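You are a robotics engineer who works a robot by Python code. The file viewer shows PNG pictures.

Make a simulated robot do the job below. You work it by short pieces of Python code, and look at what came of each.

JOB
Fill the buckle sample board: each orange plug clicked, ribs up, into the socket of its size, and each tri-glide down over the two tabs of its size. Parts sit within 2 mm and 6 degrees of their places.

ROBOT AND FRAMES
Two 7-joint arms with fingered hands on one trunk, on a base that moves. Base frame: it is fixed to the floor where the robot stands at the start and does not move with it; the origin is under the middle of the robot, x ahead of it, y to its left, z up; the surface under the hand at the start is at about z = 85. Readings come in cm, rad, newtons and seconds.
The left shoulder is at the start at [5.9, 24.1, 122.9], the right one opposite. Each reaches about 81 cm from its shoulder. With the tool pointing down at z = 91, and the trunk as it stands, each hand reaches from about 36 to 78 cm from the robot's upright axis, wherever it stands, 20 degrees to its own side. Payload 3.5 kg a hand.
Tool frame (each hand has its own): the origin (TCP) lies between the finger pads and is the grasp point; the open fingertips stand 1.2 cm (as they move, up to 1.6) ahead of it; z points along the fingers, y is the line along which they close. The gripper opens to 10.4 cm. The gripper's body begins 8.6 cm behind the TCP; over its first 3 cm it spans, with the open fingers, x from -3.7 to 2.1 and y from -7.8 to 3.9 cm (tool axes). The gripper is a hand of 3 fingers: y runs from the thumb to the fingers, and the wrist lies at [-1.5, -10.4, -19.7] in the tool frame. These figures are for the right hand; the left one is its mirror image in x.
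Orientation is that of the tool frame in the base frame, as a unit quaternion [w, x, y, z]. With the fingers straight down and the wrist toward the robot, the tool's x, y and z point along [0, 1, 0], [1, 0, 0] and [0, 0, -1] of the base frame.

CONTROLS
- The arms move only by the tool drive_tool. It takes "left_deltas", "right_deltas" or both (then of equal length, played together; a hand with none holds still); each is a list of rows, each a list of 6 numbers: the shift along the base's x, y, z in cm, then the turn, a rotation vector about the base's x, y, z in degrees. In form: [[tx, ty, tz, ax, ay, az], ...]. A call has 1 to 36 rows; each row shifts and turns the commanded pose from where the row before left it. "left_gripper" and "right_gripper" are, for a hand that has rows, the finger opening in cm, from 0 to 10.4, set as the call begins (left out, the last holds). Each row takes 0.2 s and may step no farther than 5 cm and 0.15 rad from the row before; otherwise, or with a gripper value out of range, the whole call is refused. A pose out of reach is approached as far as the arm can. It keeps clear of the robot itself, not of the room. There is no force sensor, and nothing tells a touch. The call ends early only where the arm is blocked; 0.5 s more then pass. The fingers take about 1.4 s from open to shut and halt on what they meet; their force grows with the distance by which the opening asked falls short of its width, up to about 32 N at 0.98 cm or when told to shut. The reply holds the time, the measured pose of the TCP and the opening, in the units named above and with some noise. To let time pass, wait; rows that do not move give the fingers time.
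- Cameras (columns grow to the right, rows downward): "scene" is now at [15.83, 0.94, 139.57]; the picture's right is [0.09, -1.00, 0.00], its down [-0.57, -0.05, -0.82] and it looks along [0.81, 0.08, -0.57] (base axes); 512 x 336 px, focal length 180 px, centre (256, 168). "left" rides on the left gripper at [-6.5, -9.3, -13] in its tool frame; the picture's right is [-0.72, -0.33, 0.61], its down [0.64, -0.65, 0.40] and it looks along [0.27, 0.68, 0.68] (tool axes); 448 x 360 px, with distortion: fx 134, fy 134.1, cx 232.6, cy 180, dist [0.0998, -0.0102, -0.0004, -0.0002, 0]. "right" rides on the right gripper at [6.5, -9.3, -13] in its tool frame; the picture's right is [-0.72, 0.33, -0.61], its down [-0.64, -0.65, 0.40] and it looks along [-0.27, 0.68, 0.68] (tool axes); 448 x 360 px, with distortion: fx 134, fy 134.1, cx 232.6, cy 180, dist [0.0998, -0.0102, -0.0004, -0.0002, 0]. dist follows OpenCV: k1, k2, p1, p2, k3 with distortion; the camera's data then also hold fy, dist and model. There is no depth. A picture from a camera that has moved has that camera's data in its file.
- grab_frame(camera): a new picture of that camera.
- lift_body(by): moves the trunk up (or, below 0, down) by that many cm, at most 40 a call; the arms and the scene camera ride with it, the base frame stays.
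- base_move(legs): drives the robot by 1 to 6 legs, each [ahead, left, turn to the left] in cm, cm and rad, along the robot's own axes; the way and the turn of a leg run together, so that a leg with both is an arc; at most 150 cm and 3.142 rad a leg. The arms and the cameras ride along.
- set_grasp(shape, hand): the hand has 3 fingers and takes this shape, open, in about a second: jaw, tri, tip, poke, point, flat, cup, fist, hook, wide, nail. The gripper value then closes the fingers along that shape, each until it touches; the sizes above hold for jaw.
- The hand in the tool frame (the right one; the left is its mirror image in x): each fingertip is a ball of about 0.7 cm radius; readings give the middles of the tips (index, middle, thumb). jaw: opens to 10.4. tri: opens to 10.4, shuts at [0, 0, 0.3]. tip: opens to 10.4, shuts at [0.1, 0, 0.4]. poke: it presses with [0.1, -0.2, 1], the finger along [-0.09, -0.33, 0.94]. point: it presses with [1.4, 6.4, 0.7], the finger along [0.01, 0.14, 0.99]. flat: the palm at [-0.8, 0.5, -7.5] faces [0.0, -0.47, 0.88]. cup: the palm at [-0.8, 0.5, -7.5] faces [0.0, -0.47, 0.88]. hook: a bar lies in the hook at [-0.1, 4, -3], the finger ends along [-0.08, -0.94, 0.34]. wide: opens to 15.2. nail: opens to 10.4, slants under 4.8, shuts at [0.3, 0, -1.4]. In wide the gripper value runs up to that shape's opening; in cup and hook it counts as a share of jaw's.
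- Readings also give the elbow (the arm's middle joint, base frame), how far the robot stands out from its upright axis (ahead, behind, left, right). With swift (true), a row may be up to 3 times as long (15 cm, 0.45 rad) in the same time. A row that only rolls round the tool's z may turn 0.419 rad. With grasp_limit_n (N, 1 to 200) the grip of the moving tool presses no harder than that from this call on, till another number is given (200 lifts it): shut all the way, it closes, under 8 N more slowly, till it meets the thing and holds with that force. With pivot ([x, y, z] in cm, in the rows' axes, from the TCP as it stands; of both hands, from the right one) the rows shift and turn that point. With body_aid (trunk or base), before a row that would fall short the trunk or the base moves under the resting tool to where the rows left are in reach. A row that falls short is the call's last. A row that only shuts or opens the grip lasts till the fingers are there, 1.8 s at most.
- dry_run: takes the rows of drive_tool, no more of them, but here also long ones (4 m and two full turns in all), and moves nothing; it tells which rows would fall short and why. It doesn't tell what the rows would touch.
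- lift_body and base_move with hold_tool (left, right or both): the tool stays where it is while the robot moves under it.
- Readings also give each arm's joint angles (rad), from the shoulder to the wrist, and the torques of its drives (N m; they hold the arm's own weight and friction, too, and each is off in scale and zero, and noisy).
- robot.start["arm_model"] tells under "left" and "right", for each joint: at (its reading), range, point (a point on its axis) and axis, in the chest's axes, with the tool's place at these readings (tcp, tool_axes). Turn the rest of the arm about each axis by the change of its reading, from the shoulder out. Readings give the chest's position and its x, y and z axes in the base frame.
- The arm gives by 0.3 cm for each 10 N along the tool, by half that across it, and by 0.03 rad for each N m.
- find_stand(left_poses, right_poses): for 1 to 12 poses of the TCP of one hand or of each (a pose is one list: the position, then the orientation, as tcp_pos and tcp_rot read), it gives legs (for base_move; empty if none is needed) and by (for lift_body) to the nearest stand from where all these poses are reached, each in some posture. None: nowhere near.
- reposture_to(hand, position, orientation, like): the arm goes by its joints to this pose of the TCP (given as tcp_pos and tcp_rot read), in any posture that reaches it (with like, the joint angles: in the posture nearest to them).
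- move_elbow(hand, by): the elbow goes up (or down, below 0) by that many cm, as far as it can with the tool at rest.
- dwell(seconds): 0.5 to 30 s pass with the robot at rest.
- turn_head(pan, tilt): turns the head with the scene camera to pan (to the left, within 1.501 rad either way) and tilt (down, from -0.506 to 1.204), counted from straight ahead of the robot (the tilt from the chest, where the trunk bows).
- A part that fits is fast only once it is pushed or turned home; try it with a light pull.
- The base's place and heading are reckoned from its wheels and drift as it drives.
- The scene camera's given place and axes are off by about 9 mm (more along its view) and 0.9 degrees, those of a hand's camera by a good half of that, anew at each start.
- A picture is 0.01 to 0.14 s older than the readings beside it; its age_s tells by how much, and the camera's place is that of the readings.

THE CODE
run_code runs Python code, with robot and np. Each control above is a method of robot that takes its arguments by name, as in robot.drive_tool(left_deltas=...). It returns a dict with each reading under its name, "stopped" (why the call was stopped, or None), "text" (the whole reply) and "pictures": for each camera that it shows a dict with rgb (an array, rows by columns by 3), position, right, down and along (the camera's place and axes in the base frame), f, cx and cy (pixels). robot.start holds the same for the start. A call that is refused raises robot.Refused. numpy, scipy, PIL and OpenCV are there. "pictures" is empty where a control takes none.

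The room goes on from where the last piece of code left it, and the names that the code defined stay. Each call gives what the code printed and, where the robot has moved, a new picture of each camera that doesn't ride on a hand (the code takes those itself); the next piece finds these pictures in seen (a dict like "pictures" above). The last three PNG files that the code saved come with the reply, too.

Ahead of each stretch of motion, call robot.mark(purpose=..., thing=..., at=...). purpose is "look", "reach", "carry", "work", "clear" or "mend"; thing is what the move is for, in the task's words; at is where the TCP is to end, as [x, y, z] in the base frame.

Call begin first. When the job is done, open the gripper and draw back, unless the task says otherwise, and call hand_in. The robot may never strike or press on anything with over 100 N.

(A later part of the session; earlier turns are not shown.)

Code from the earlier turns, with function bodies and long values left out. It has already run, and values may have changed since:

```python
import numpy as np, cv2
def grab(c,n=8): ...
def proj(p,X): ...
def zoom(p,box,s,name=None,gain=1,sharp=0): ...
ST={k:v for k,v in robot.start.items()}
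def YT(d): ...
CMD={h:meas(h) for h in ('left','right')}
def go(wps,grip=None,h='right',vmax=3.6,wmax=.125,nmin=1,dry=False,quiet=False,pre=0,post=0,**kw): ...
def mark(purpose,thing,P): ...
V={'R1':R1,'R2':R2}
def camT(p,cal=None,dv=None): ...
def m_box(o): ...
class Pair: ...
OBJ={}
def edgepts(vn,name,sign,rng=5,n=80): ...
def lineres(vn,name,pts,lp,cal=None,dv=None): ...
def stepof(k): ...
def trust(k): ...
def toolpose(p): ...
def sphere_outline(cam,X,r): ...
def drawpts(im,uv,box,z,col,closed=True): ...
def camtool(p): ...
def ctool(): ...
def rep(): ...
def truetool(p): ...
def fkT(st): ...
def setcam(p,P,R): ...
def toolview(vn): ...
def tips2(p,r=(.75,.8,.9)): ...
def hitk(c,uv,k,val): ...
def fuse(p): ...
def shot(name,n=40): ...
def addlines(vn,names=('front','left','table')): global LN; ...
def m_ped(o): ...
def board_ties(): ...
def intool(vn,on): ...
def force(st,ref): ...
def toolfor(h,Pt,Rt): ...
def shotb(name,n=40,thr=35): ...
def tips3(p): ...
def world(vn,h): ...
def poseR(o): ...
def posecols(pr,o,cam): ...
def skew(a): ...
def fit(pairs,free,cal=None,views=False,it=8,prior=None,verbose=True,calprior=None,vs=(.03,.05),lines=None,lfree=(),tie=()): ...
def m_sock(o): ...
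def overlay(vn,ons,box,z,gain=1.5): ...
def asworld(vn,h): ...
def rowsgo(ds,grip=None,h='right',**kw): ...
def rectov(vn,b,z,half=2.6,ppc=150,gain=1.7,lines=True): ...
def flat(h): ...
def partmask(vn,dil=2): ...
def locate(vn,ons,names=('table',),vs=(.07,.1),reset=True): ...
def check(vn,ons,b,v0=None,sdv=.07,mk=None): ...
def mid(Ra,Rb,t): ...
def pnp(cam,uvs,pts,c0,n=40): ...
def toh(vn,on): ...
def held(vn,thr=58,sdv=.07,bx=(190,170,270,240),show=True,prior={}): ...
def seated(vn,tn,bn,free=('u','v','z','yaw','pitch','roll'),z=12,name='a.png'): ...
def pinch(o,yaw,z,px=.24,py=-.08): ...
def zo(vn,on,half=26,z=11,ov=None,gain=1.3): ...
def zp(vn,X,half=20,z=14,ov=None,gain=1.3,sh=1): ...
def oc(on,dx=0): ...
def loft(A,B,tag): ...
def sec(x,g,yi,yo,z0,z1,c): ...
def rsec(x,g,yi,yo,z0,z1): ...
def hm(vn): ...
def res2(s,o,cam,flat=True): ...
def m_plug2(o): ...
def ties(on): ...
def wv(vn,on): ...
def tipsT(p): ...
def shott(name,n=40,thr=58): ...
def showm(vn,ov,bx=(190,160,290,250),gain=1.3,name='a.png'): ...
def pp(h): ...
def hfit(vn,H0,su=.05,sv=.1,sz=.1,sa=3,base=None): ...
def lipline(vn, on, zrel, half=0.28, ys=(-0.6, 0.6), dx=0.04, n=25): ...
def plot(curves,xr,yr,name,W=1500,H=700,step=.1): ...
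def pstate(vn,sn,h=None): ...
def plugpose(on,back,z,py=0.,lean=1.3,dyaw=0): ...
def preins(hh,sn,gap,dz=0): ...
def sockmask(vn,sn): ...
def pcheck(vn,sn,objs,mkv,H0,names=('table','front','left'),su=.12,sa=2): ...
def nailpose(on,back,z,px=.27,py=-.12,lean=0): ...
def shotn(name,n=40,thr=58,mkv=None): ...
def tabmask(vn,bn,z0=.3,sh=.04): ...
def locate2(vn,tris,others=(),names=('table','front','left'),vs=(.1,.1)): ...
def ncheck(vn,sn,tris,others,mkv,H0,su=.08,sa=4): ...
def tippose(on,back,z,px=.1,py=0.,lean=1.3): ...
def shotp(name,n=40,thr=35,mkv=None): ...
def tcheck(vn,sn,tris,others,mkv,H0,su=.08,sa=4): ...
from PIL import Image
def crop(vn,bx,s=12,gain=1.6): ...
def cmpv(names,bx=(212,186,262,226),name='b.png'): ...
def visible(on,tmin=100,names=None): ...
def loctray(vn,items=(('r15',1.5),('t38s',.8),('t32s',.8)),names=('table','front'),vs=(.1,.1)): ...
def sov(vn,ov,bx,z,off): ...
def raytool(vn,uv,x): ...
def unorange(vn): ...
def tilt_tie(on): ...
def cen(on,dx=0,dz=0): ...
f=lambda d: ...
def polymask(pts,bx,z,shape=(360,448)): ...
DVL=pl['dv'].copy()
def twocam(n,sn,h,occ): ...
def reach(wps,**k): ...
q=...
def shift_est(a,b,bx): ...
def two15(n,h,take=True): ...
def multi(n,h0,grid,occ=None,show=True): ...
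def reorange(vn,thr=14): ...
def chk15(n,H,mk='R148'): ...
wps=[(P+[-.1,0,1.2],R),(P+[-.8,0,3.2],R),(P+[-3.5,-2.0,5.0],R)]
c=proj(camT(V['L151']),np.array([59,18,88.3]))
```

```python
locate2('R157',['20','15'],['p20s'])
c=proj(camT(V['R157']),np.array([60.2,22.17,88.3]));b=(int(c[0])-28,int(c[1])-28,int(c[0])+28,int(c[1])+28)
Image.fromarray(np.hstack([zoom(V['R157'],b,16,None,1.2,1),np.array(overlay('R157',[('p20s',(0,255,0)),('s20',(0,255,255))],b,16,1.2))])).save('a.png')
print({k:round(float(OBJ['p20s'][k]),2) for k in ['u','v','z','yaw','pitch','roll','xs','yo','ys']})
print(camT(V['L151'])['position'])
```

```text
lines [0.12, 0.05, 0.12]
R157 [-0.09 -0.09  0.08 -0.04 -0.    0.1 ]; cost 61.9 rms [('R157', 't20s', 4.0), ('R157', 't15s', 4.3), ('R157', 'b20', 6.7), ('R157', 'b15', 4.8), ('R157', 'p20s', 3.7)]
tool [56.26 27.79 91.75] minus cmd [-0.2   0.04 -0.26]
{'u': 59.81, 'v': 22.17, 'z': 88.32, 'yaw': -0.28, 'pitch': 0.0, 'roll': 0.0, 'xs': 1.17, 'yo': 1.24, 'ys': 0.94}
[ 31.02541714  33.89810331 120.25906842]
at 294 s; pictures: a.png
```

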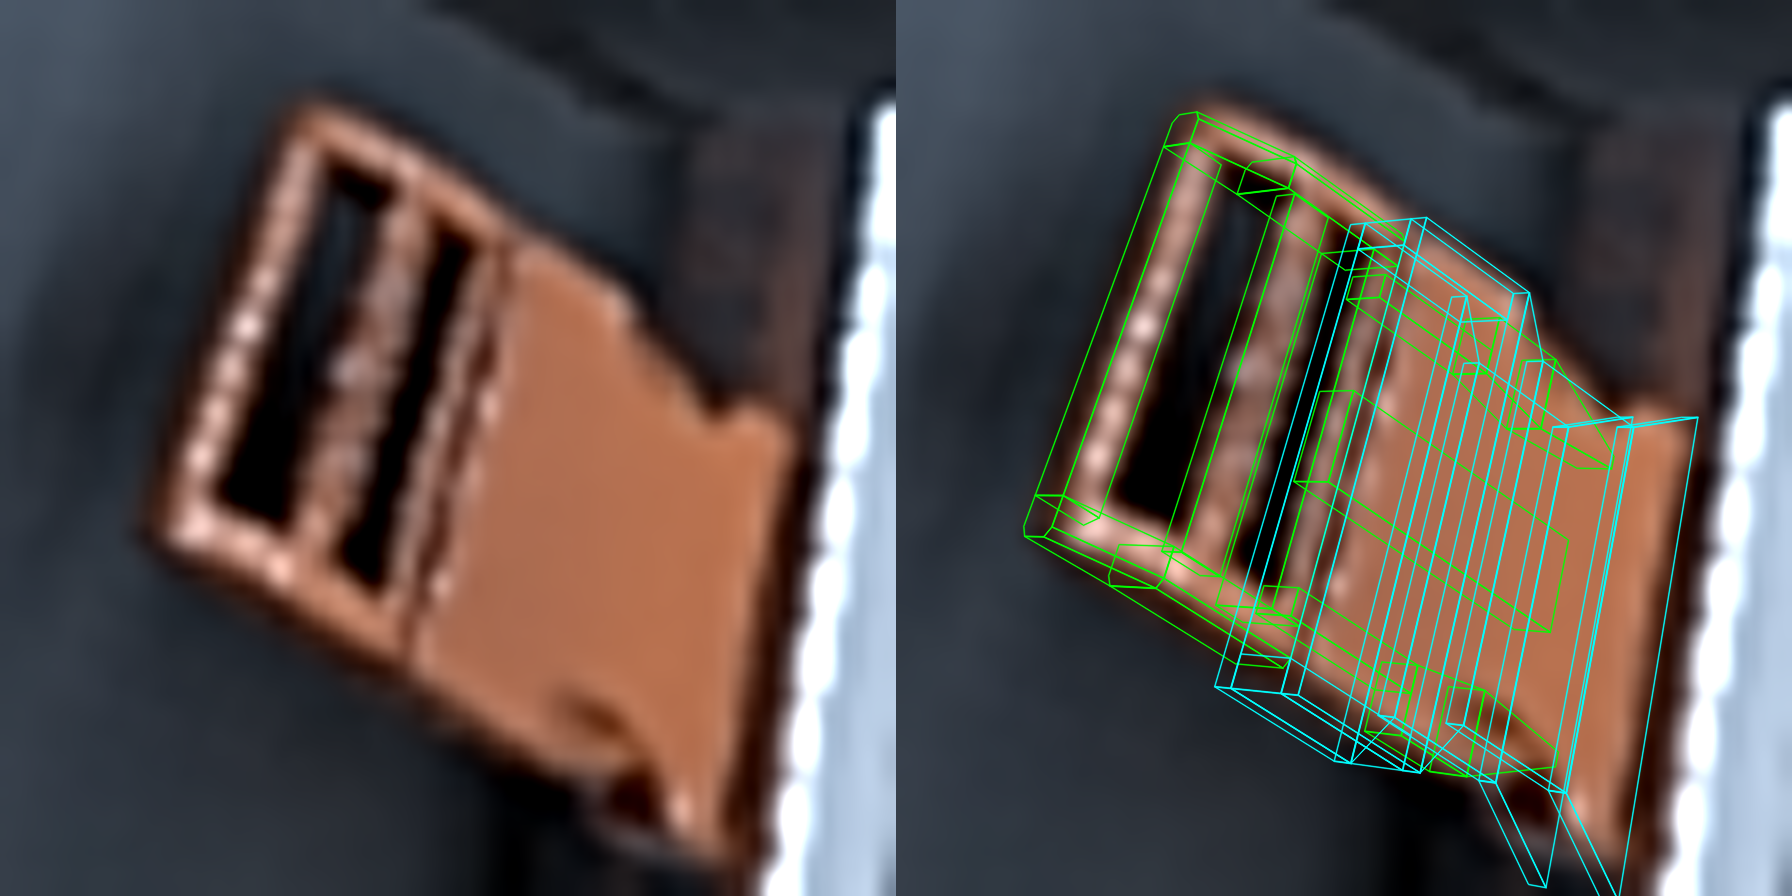

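```python
P,R=CMD['right']
Pm=np.array([52.5,8.5,95.5]);Rm=YT(90)
wps=[(np.array([54.8,21,93.8]),R),(Pm,Rm)]
ok=reach(wps);print(ok)
if ok[0]:
    mark('clear','buckle sample board',Pm)
    go(wps)
    shotn('R158',n=60,thr=35)
    V['L158']=grab('left',80)
    for k in ['position','right','down','along']: V['L158'][k]=V['L123'][k]
    V['L158']['dv']=DVL.copy();V['L158']['mask']=np.zeros((360,448),bool)
    Image.fromarray(zoom(V['R158'],(60,100,330,360),5,None,1.3,1)).save('a.png')
    c=proj(camT(V['L158']),np.array([60.3,29.68,88.3]));b=(int(c[0])-25,int(c[1])-25,int(c[0])+25,int(c[1])+25)
    OBJ['p15s']=dict(OBJ['p15'],u=OBJ['s15']['u']-.03,v=OBJ['s15']['v'],z=OBJ['s15']['z'],yaw=OBJ['s15']['yaw'],pitch=0,roll=0)
    Image.fromarray(np.hstack([zoom(V['L158'],b,18,None,1.2,1),np.array(overlay('L158',[('p15s',(0,255,0)),('s15',(0,255,255))],b,18,1.2))])).save('b.png')
```

```text
(True, 'every row is in reach')
t 295.6 stop None P [52.39  8.37 95.4 ] yaw 89.8 err [-0.11 -0.13 -0.1 ] [ 0.2  0.1 -0.2] open 3.03
at 296 s; pictures: scene, a.png, b.png
```

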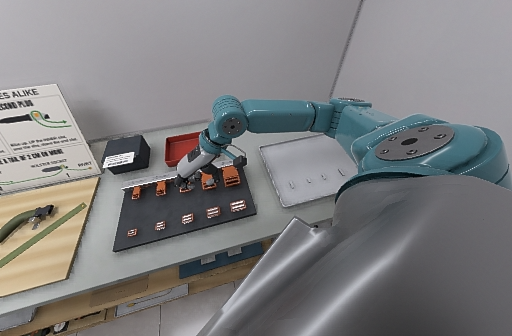

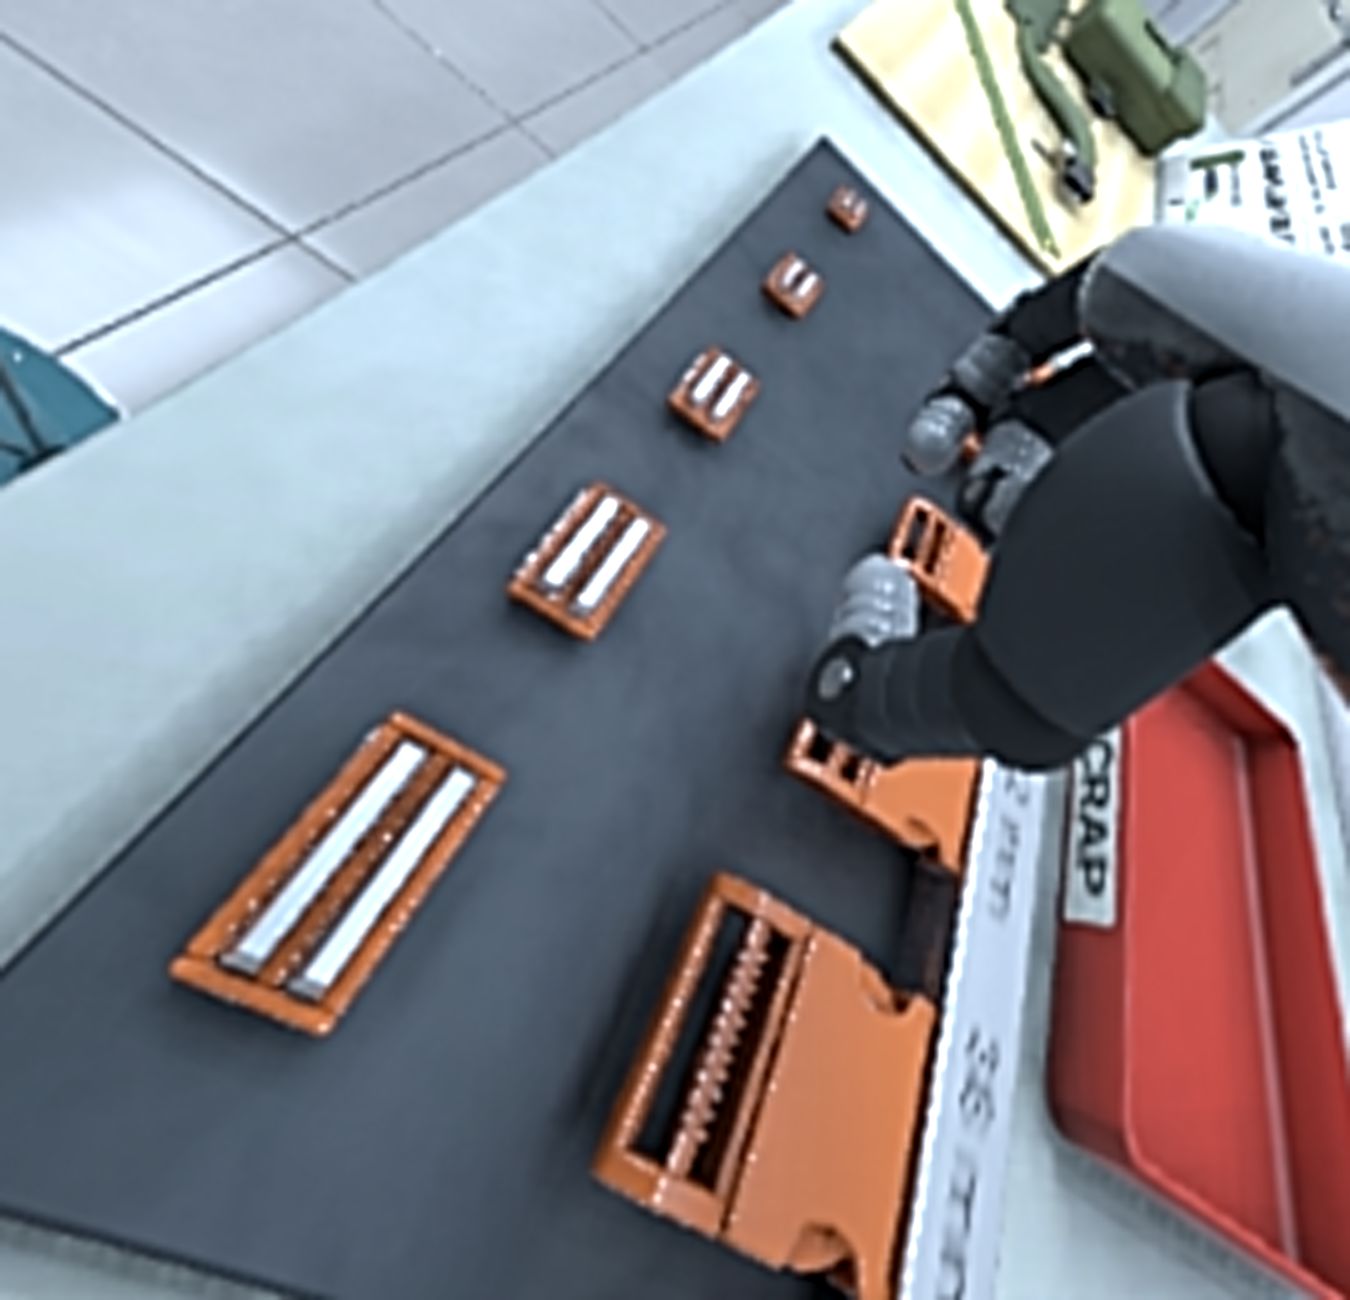

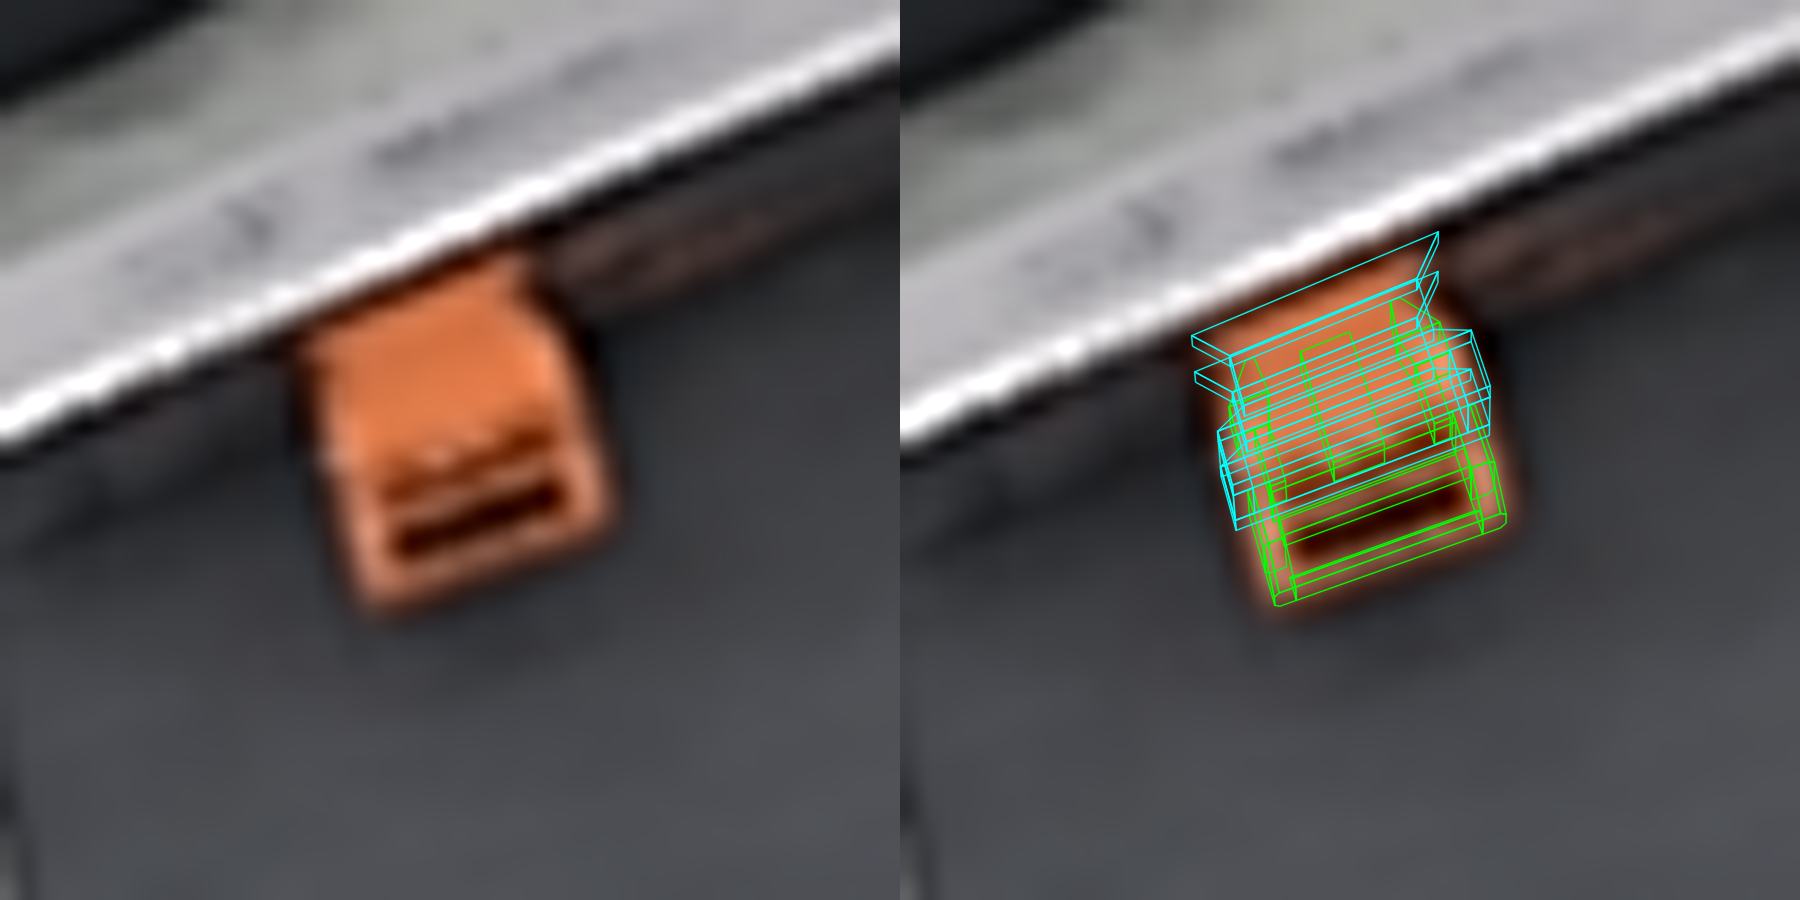

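```python
c=proj(camT(V['L158']),np.array([60.6,29.68,88.3]));b=(int(c[0])-16,int(c[1])-16,int(c[0])+16,int(c[1])+16)
def crop(im,b,z): return cv2.resize(im[b[1]:b[3],b[0]:b[2]],None,fx=z,fy=z,interpolation=cv2.INTER_CUBIC)
A=crop(V['L123']['img'],b,18);B=crop(V['L158']['img'],b,18)
Image.fromarray(np.clip(np.hstack([A*1.3,B*1.3,128+2*(B-A)]),0,255).astype(np.uint8)).save('a.png')
# best stored views of the 15 plug
outs=[]
for vn in ['R124','R125','R126','R127','R128','R129','R130','R131','R132','R133','R134','R144','R145']:
    if vn in V:
        im=V[vn]['img'];orange=((im[...,0]-im[...,2])>25)
        outs.append(np.clip(cv2.resize(im[150:330,130:310],None,fx=2.4,fy=2.4,interpolation=cv2.INTER_CUBIC)*1.2,0,255).astype(np.uint8).copy())
        cv2.putText(outs[-1],vn,(5,20),0,.7,(255,255,0),2)
while len(outs)%4: outs.append(np.zeros_like(outs[0]))
Image.fromarray(np.vstack([np.hstack(outs[i:i+4]) for i in range(0,len(outs),4)])).save('b.png')
```

```text
at 296 s; pictures: a.png, b.png
```

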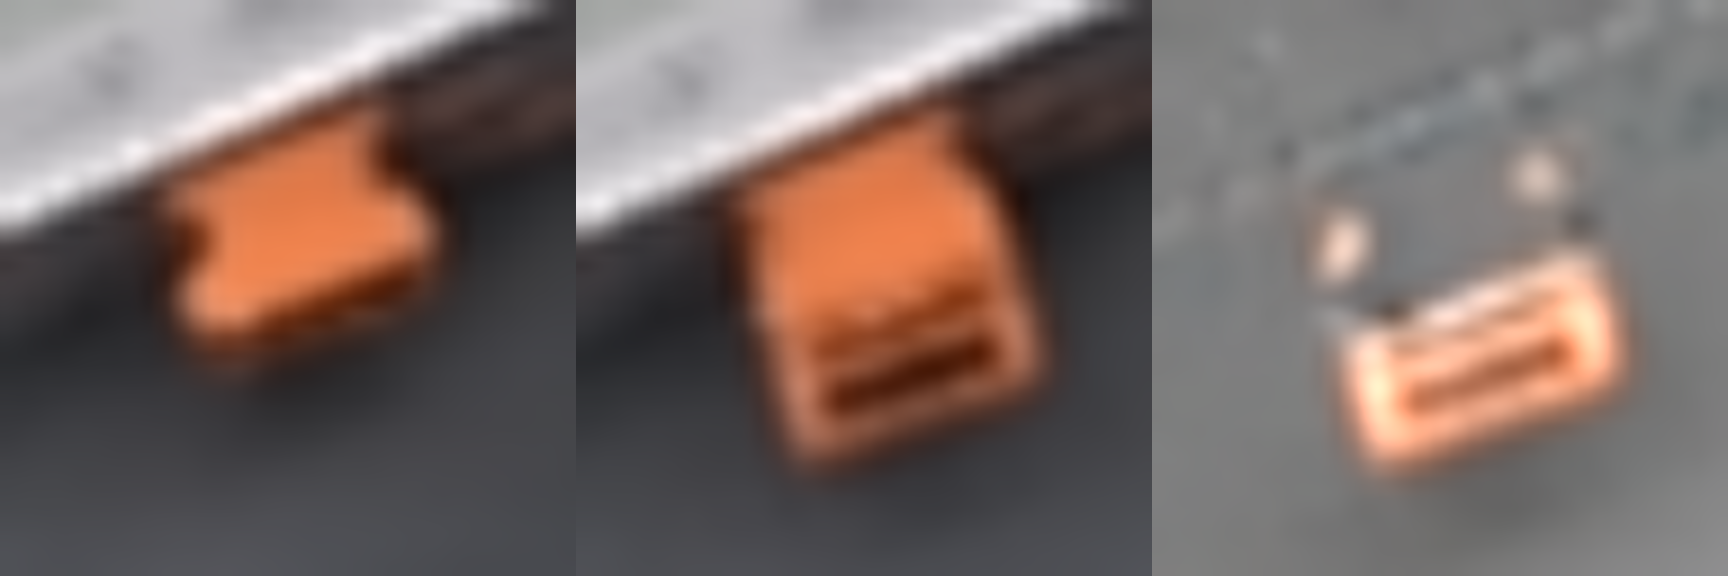

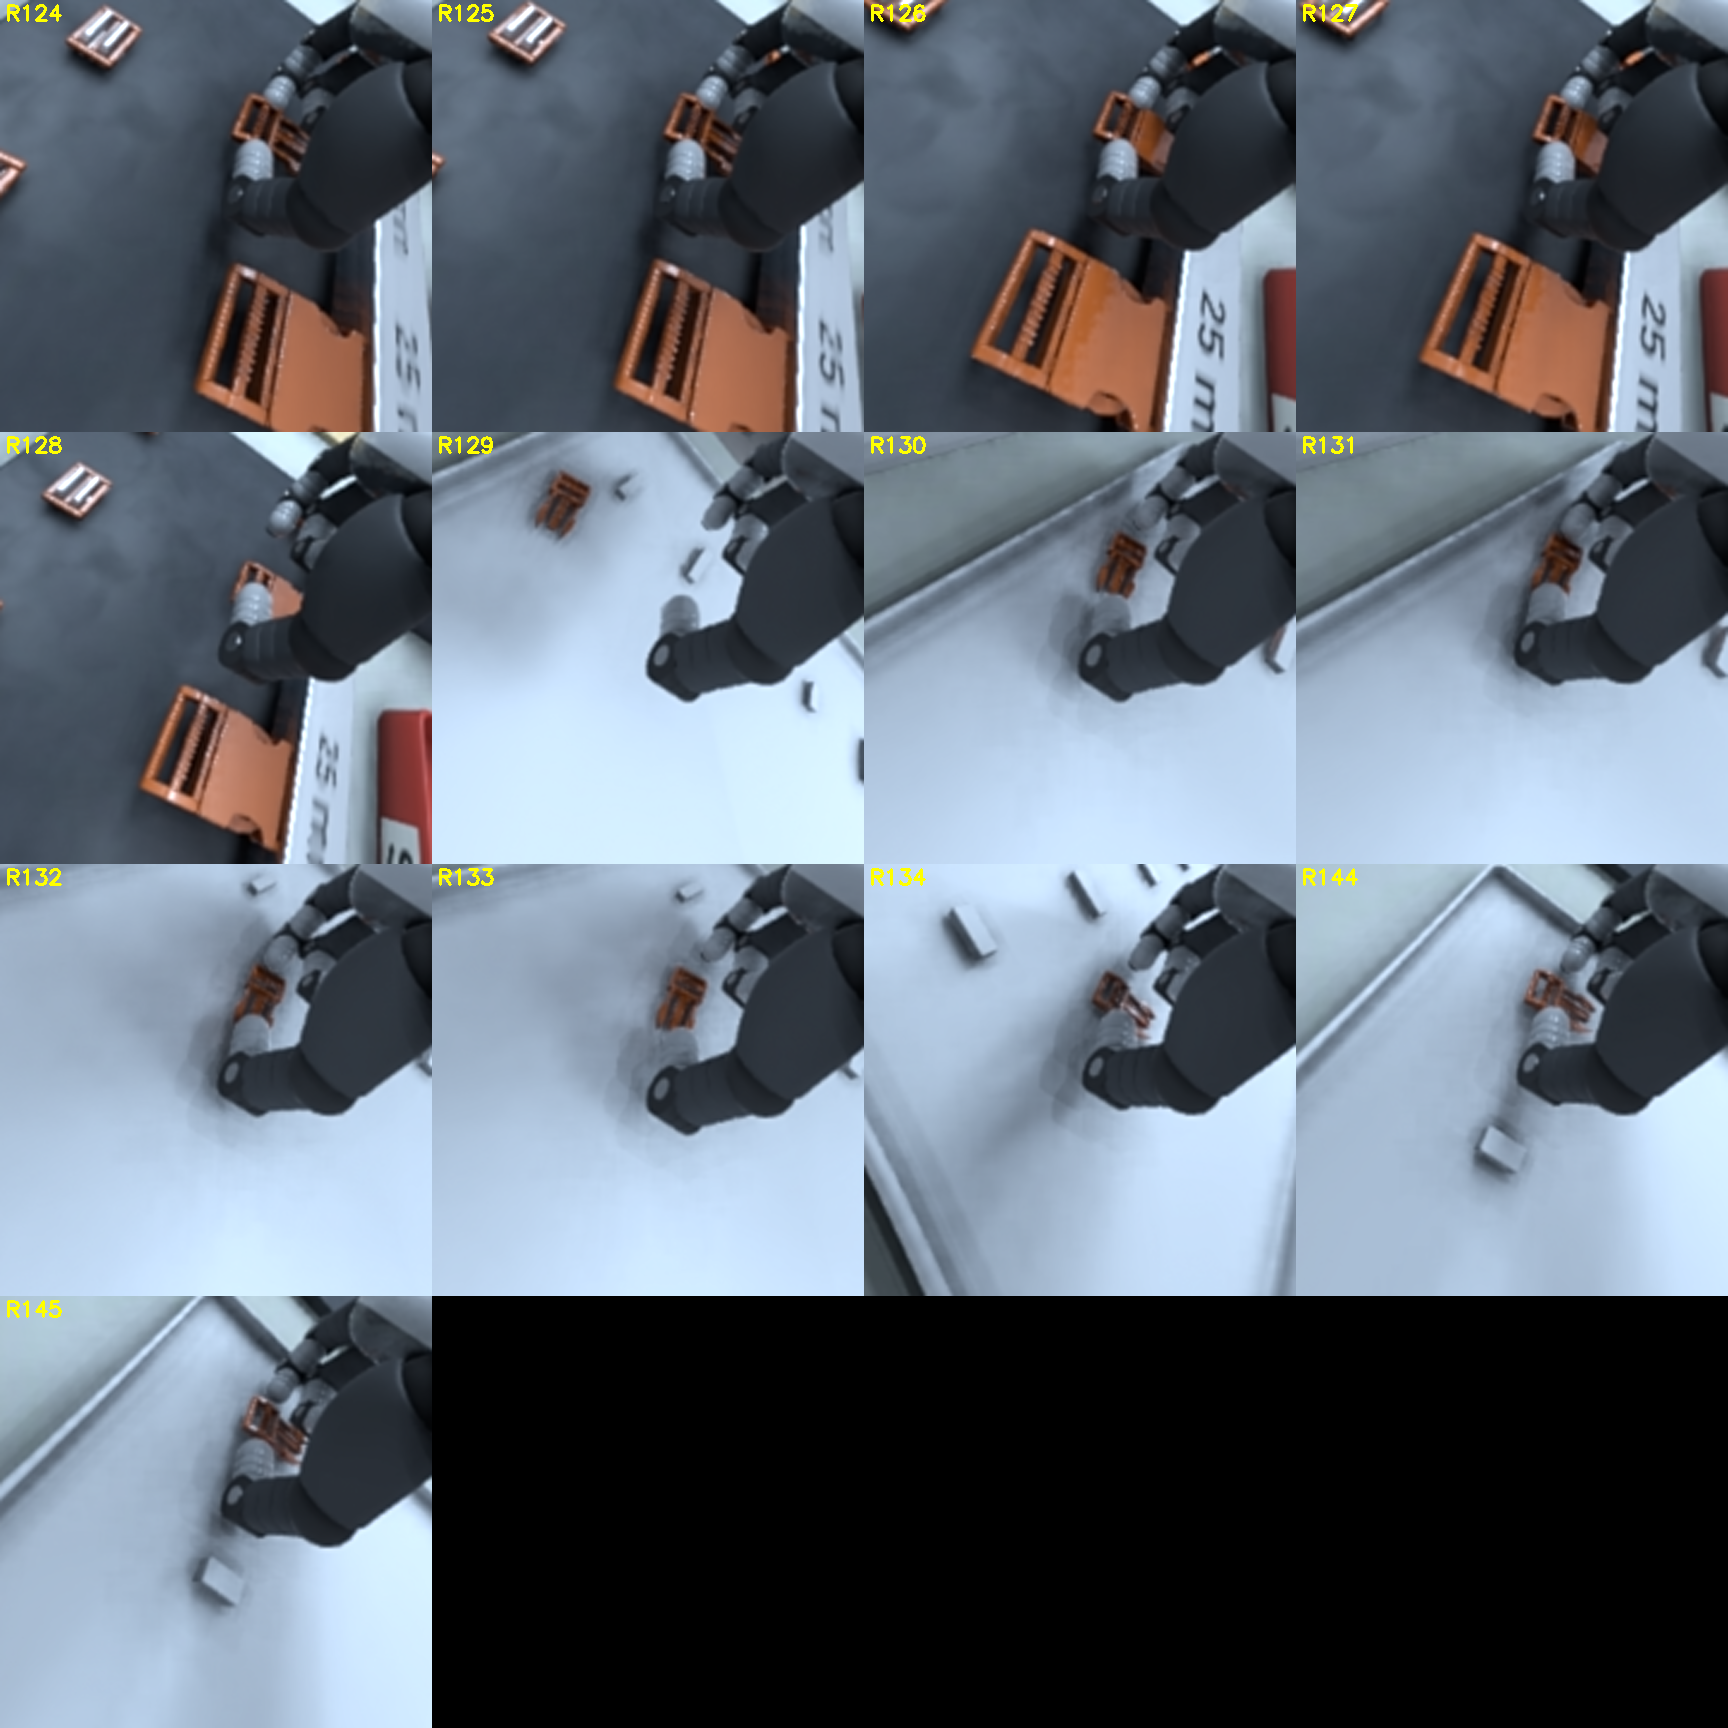

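```python
for vn in ['R129','R130','R144','R145']:
    res=[]
    base=asworld(vn,V[vn].get('hfit',None)) if False else None
    if vn in('R144','R145'):
        for roll in (0,180):
            OBJ['tmp']=dict(OBJ['p15'],roll=roll,pitch=2)
            pr=Pair(vn,'tmp',w=2.5);c=fit([pr],{'tmp':['u','v','z','yaw','pitch','roll']},it=12,verbose=False);res.append((roll,round(float(pr.rms),2),round(float(c))))
        print(vn,res)
q=grab('right',1)
locate2('R158',['38','32','25'],['p38s'] if 'p38s' in OBJ else [])
for n in ['38','32','25','20','15']:
    on='t%ss'%n;OBJ['tmp']=dict(OBJ[on])
    vn='R158' if n in('38','32','25') else 'R157'
    pr=Pair(vn,'tmp',mask=tabmask(vn,'b'+n),w=.8)
    fit([pr],{'tmp':['u','v','yaw']},it=8,verbose=False)
    o=OBJ['tmp'];b_=OBJ['b'+n]
    print(n,'du dv dyaw vs tabs',round(float(o['u']-b_['u']),2),round(float(o['v']-b_['v']),2),round(float(o['yaw']-b_['yaw']),1),'z',round(float(o['z']),2),'rms',round(float(pr.rms),1))
# close pictures of the middle bars: 20 (ribs seen) and 15
a=zoom(V['R147'],(222,188,258,224),22,None,1.5,1);b2=zoom(V['R145'],(222,188,258,224),22,None,1.5,1)
Image.fromarray(np.hstack([a,b2])).save('a.png')
a=zoom(V['R119'],(215,182,259,226),18,None,1.5,1);b2=zoom(V['R124'],(215,182,259,226),18,None,1.5,1)
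Image.fromarray(np.hstack([a,b2])).save('b.png')
```

```text
R144 [(0, 3.95, 195), (180, 4.47, 248)]
R145 [(0, 4.26, 215), (180, 4.33, 229)]
lines [0.14, 0.07, 0.1]
R158 [-0.09  0.08 -0.01  0.02  0.12  0.06]; cost 114.2 rms [('R158', 't38s', 4.6), ('R158', 't32s', 3.5), ('R158', 't25s', 3.2), ('R158', 'b38', 3.2), ('R158', 'b32', 3.3), ('R158', 'b25', 4.4)]
tool [52.39  8.36 95.31] minus cmd [-0.11 -0.14 -0.19]
38 du dv dyaw vs tabs 0.01 -0.09 -0.9 z 87.5 rms 4.5
32 du dv dyaw vs tabs 0.05 -0.02 -0.0 z 87.43 rms 3.5
25 du dv dyaw vs tabs 0.07 0.03 0.6 z 87.38 rms 3.0
20 du dv dyaw vs tabs 0.03 0.07 -0.5 z 87.48 rms 4.1
15 du dv dyaw vs tabs -0.06 -0.02 -0.0 z 87.49 rms 3.8
at 296 s; pictures: a.png, b.png
```

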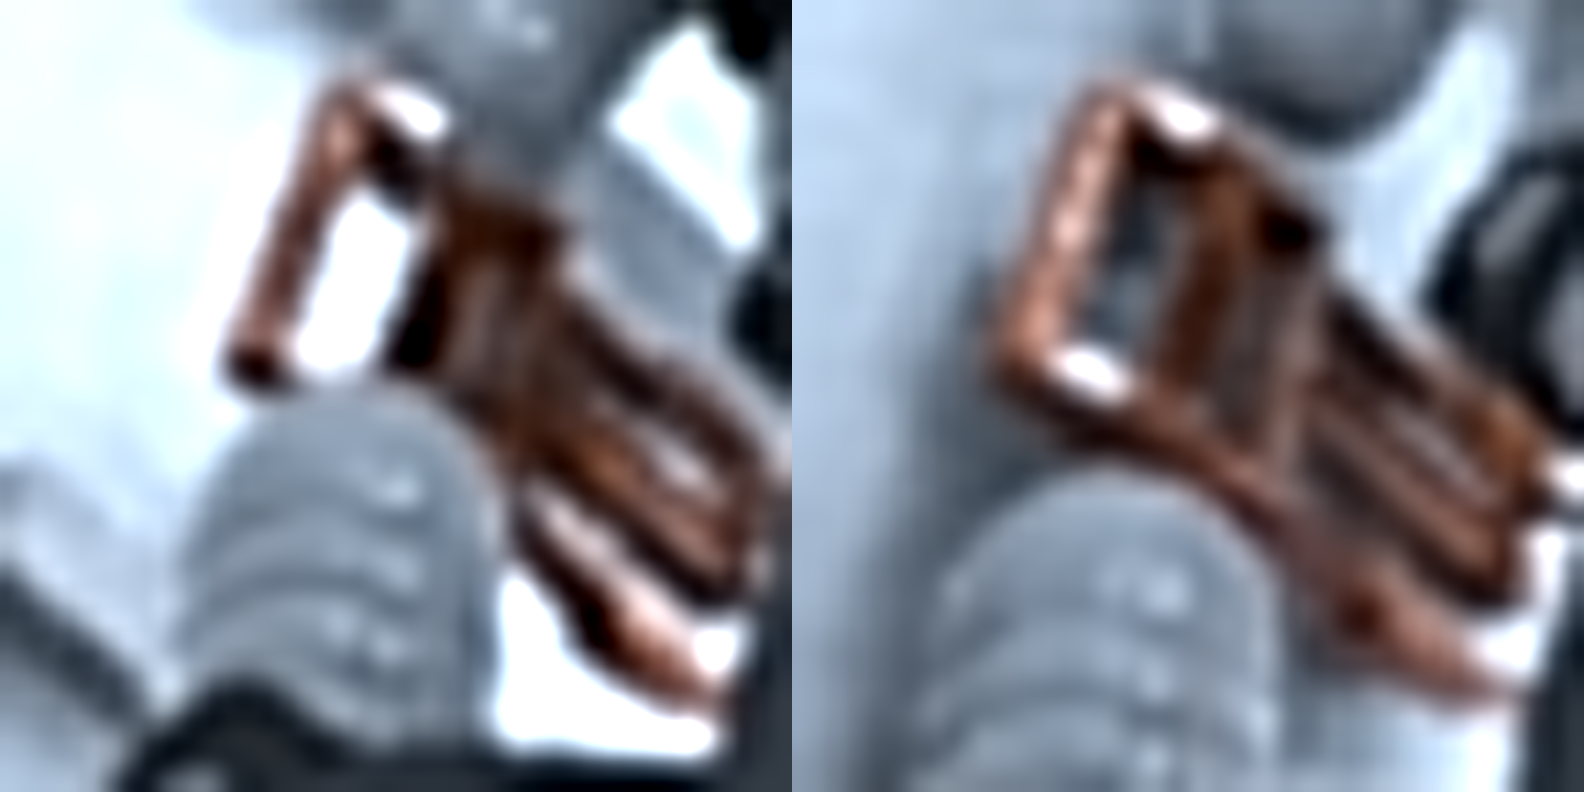

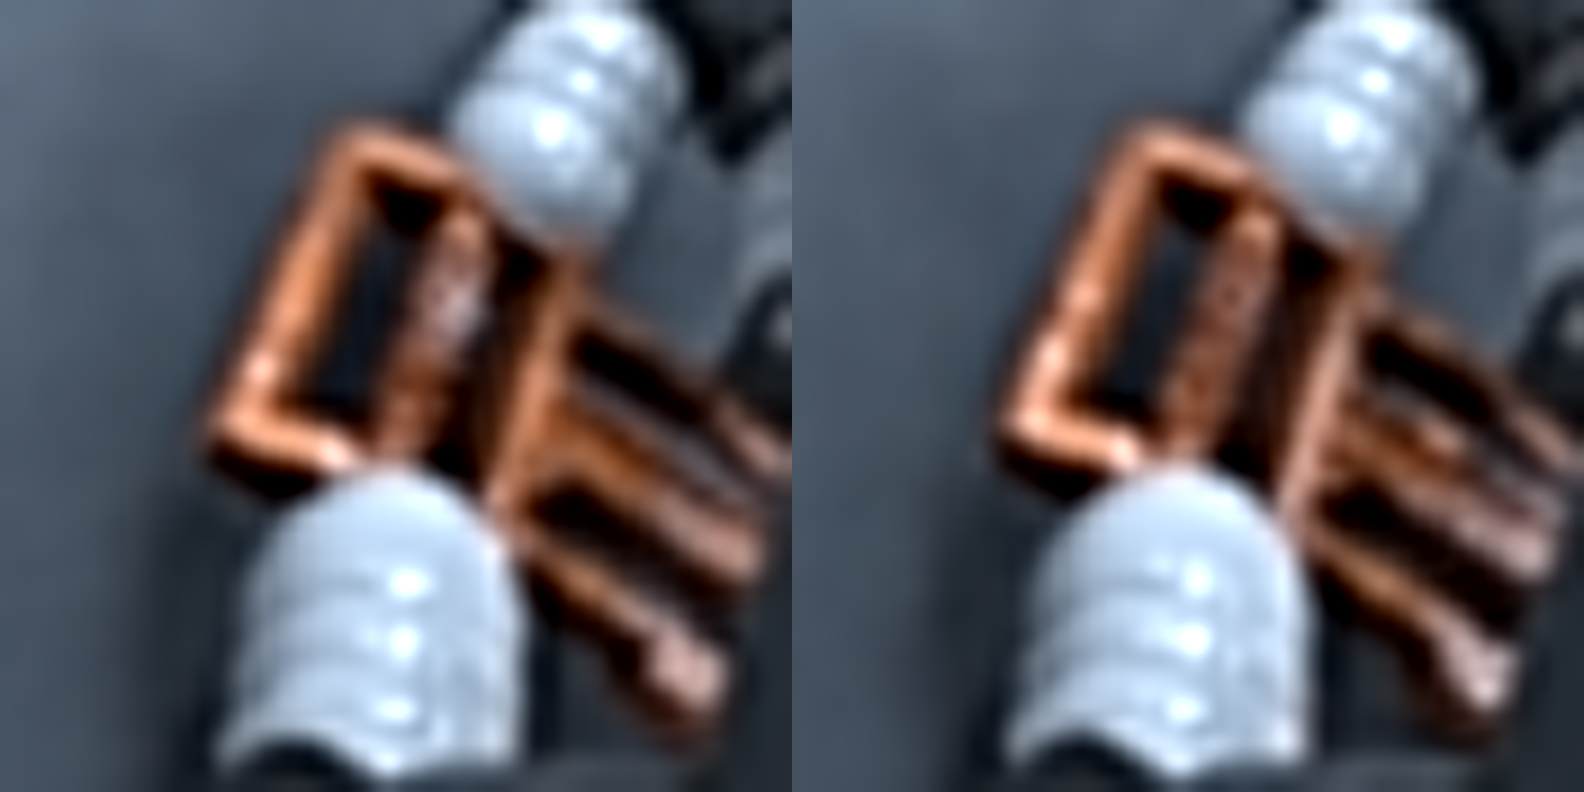

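```python
Pe=np.array([45.0,-9.0,102.0]);Re=YT(75)
wps=[(Pe,Re)]
ok=reach(wps);print(ok)
if ok[0]:
    mark('clear','buckle sample board',Pe)
    go(wps,grip=8.0)
    V['S159']=grab('scene',40)
    Image.fromarray(zoom(V['S159'],(95,120,375,260),6,None,1.2,1)).save('a.png')
```

```text
(False, 'right hand would fall short: row 5, 6, 7, 8 (row 5: joint 4 at its end (1 is at the shoulder); short by 3.0 cm')
at 296 s; pictures: scene
```

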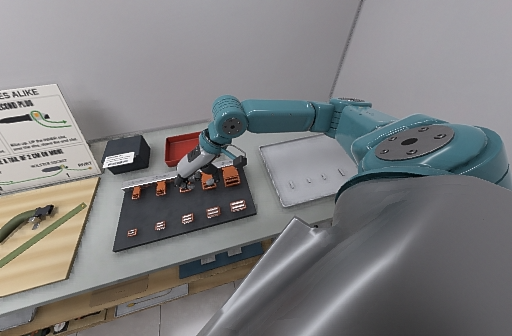

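```python
for Pe,yw in [([51,-10,102],75),([52,-12,101],70),([53,-10,101],80),([54,-10,100],90)]:
    Pe=np.array(Pe,float);wps=[(Pe,YT(yw))]
    ok=reach(wps);print(Pe,yw,ok)
    if ok[0]: break
if ok[0]:
    mark('clear','buckle sample board',Pe)
    go(wps,grip=8.0)
    V['S159']=grab('scene',40)
    Image.fromarray(zoom(V['S159'],(95,120,375,260),6,None,1.2,1)).save('a.png')
```

```text
[ 51. -10. 102.] 75 (True, 'every row is in reach')
t 297.5 stop None P [ 51.19  -9.91 102.04] yaw 75.0 err [0.19 0.09 0.04] [0.5 0.2 0.1] open 8.05
at 297 s; pictures: scene, a.png
```

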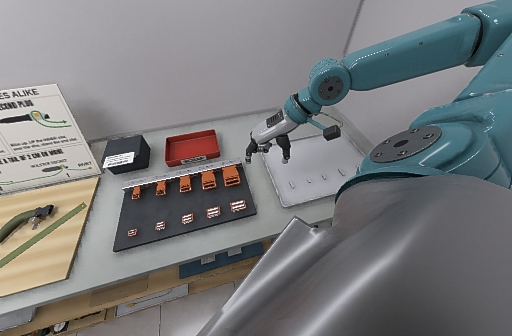

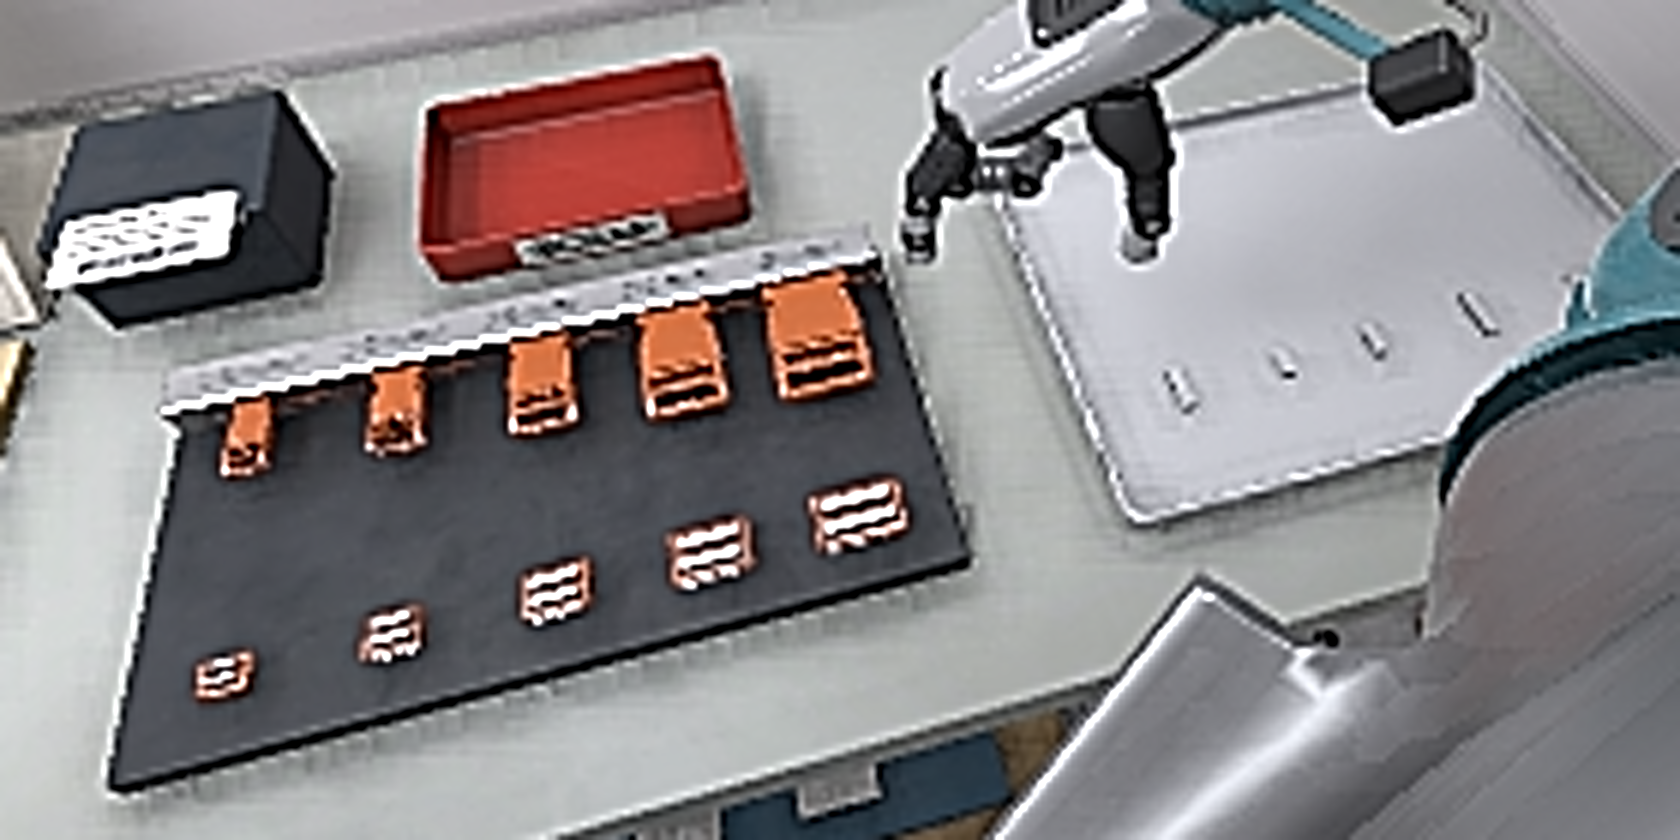

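Request:
hand_in()

```text
Handed in.
```

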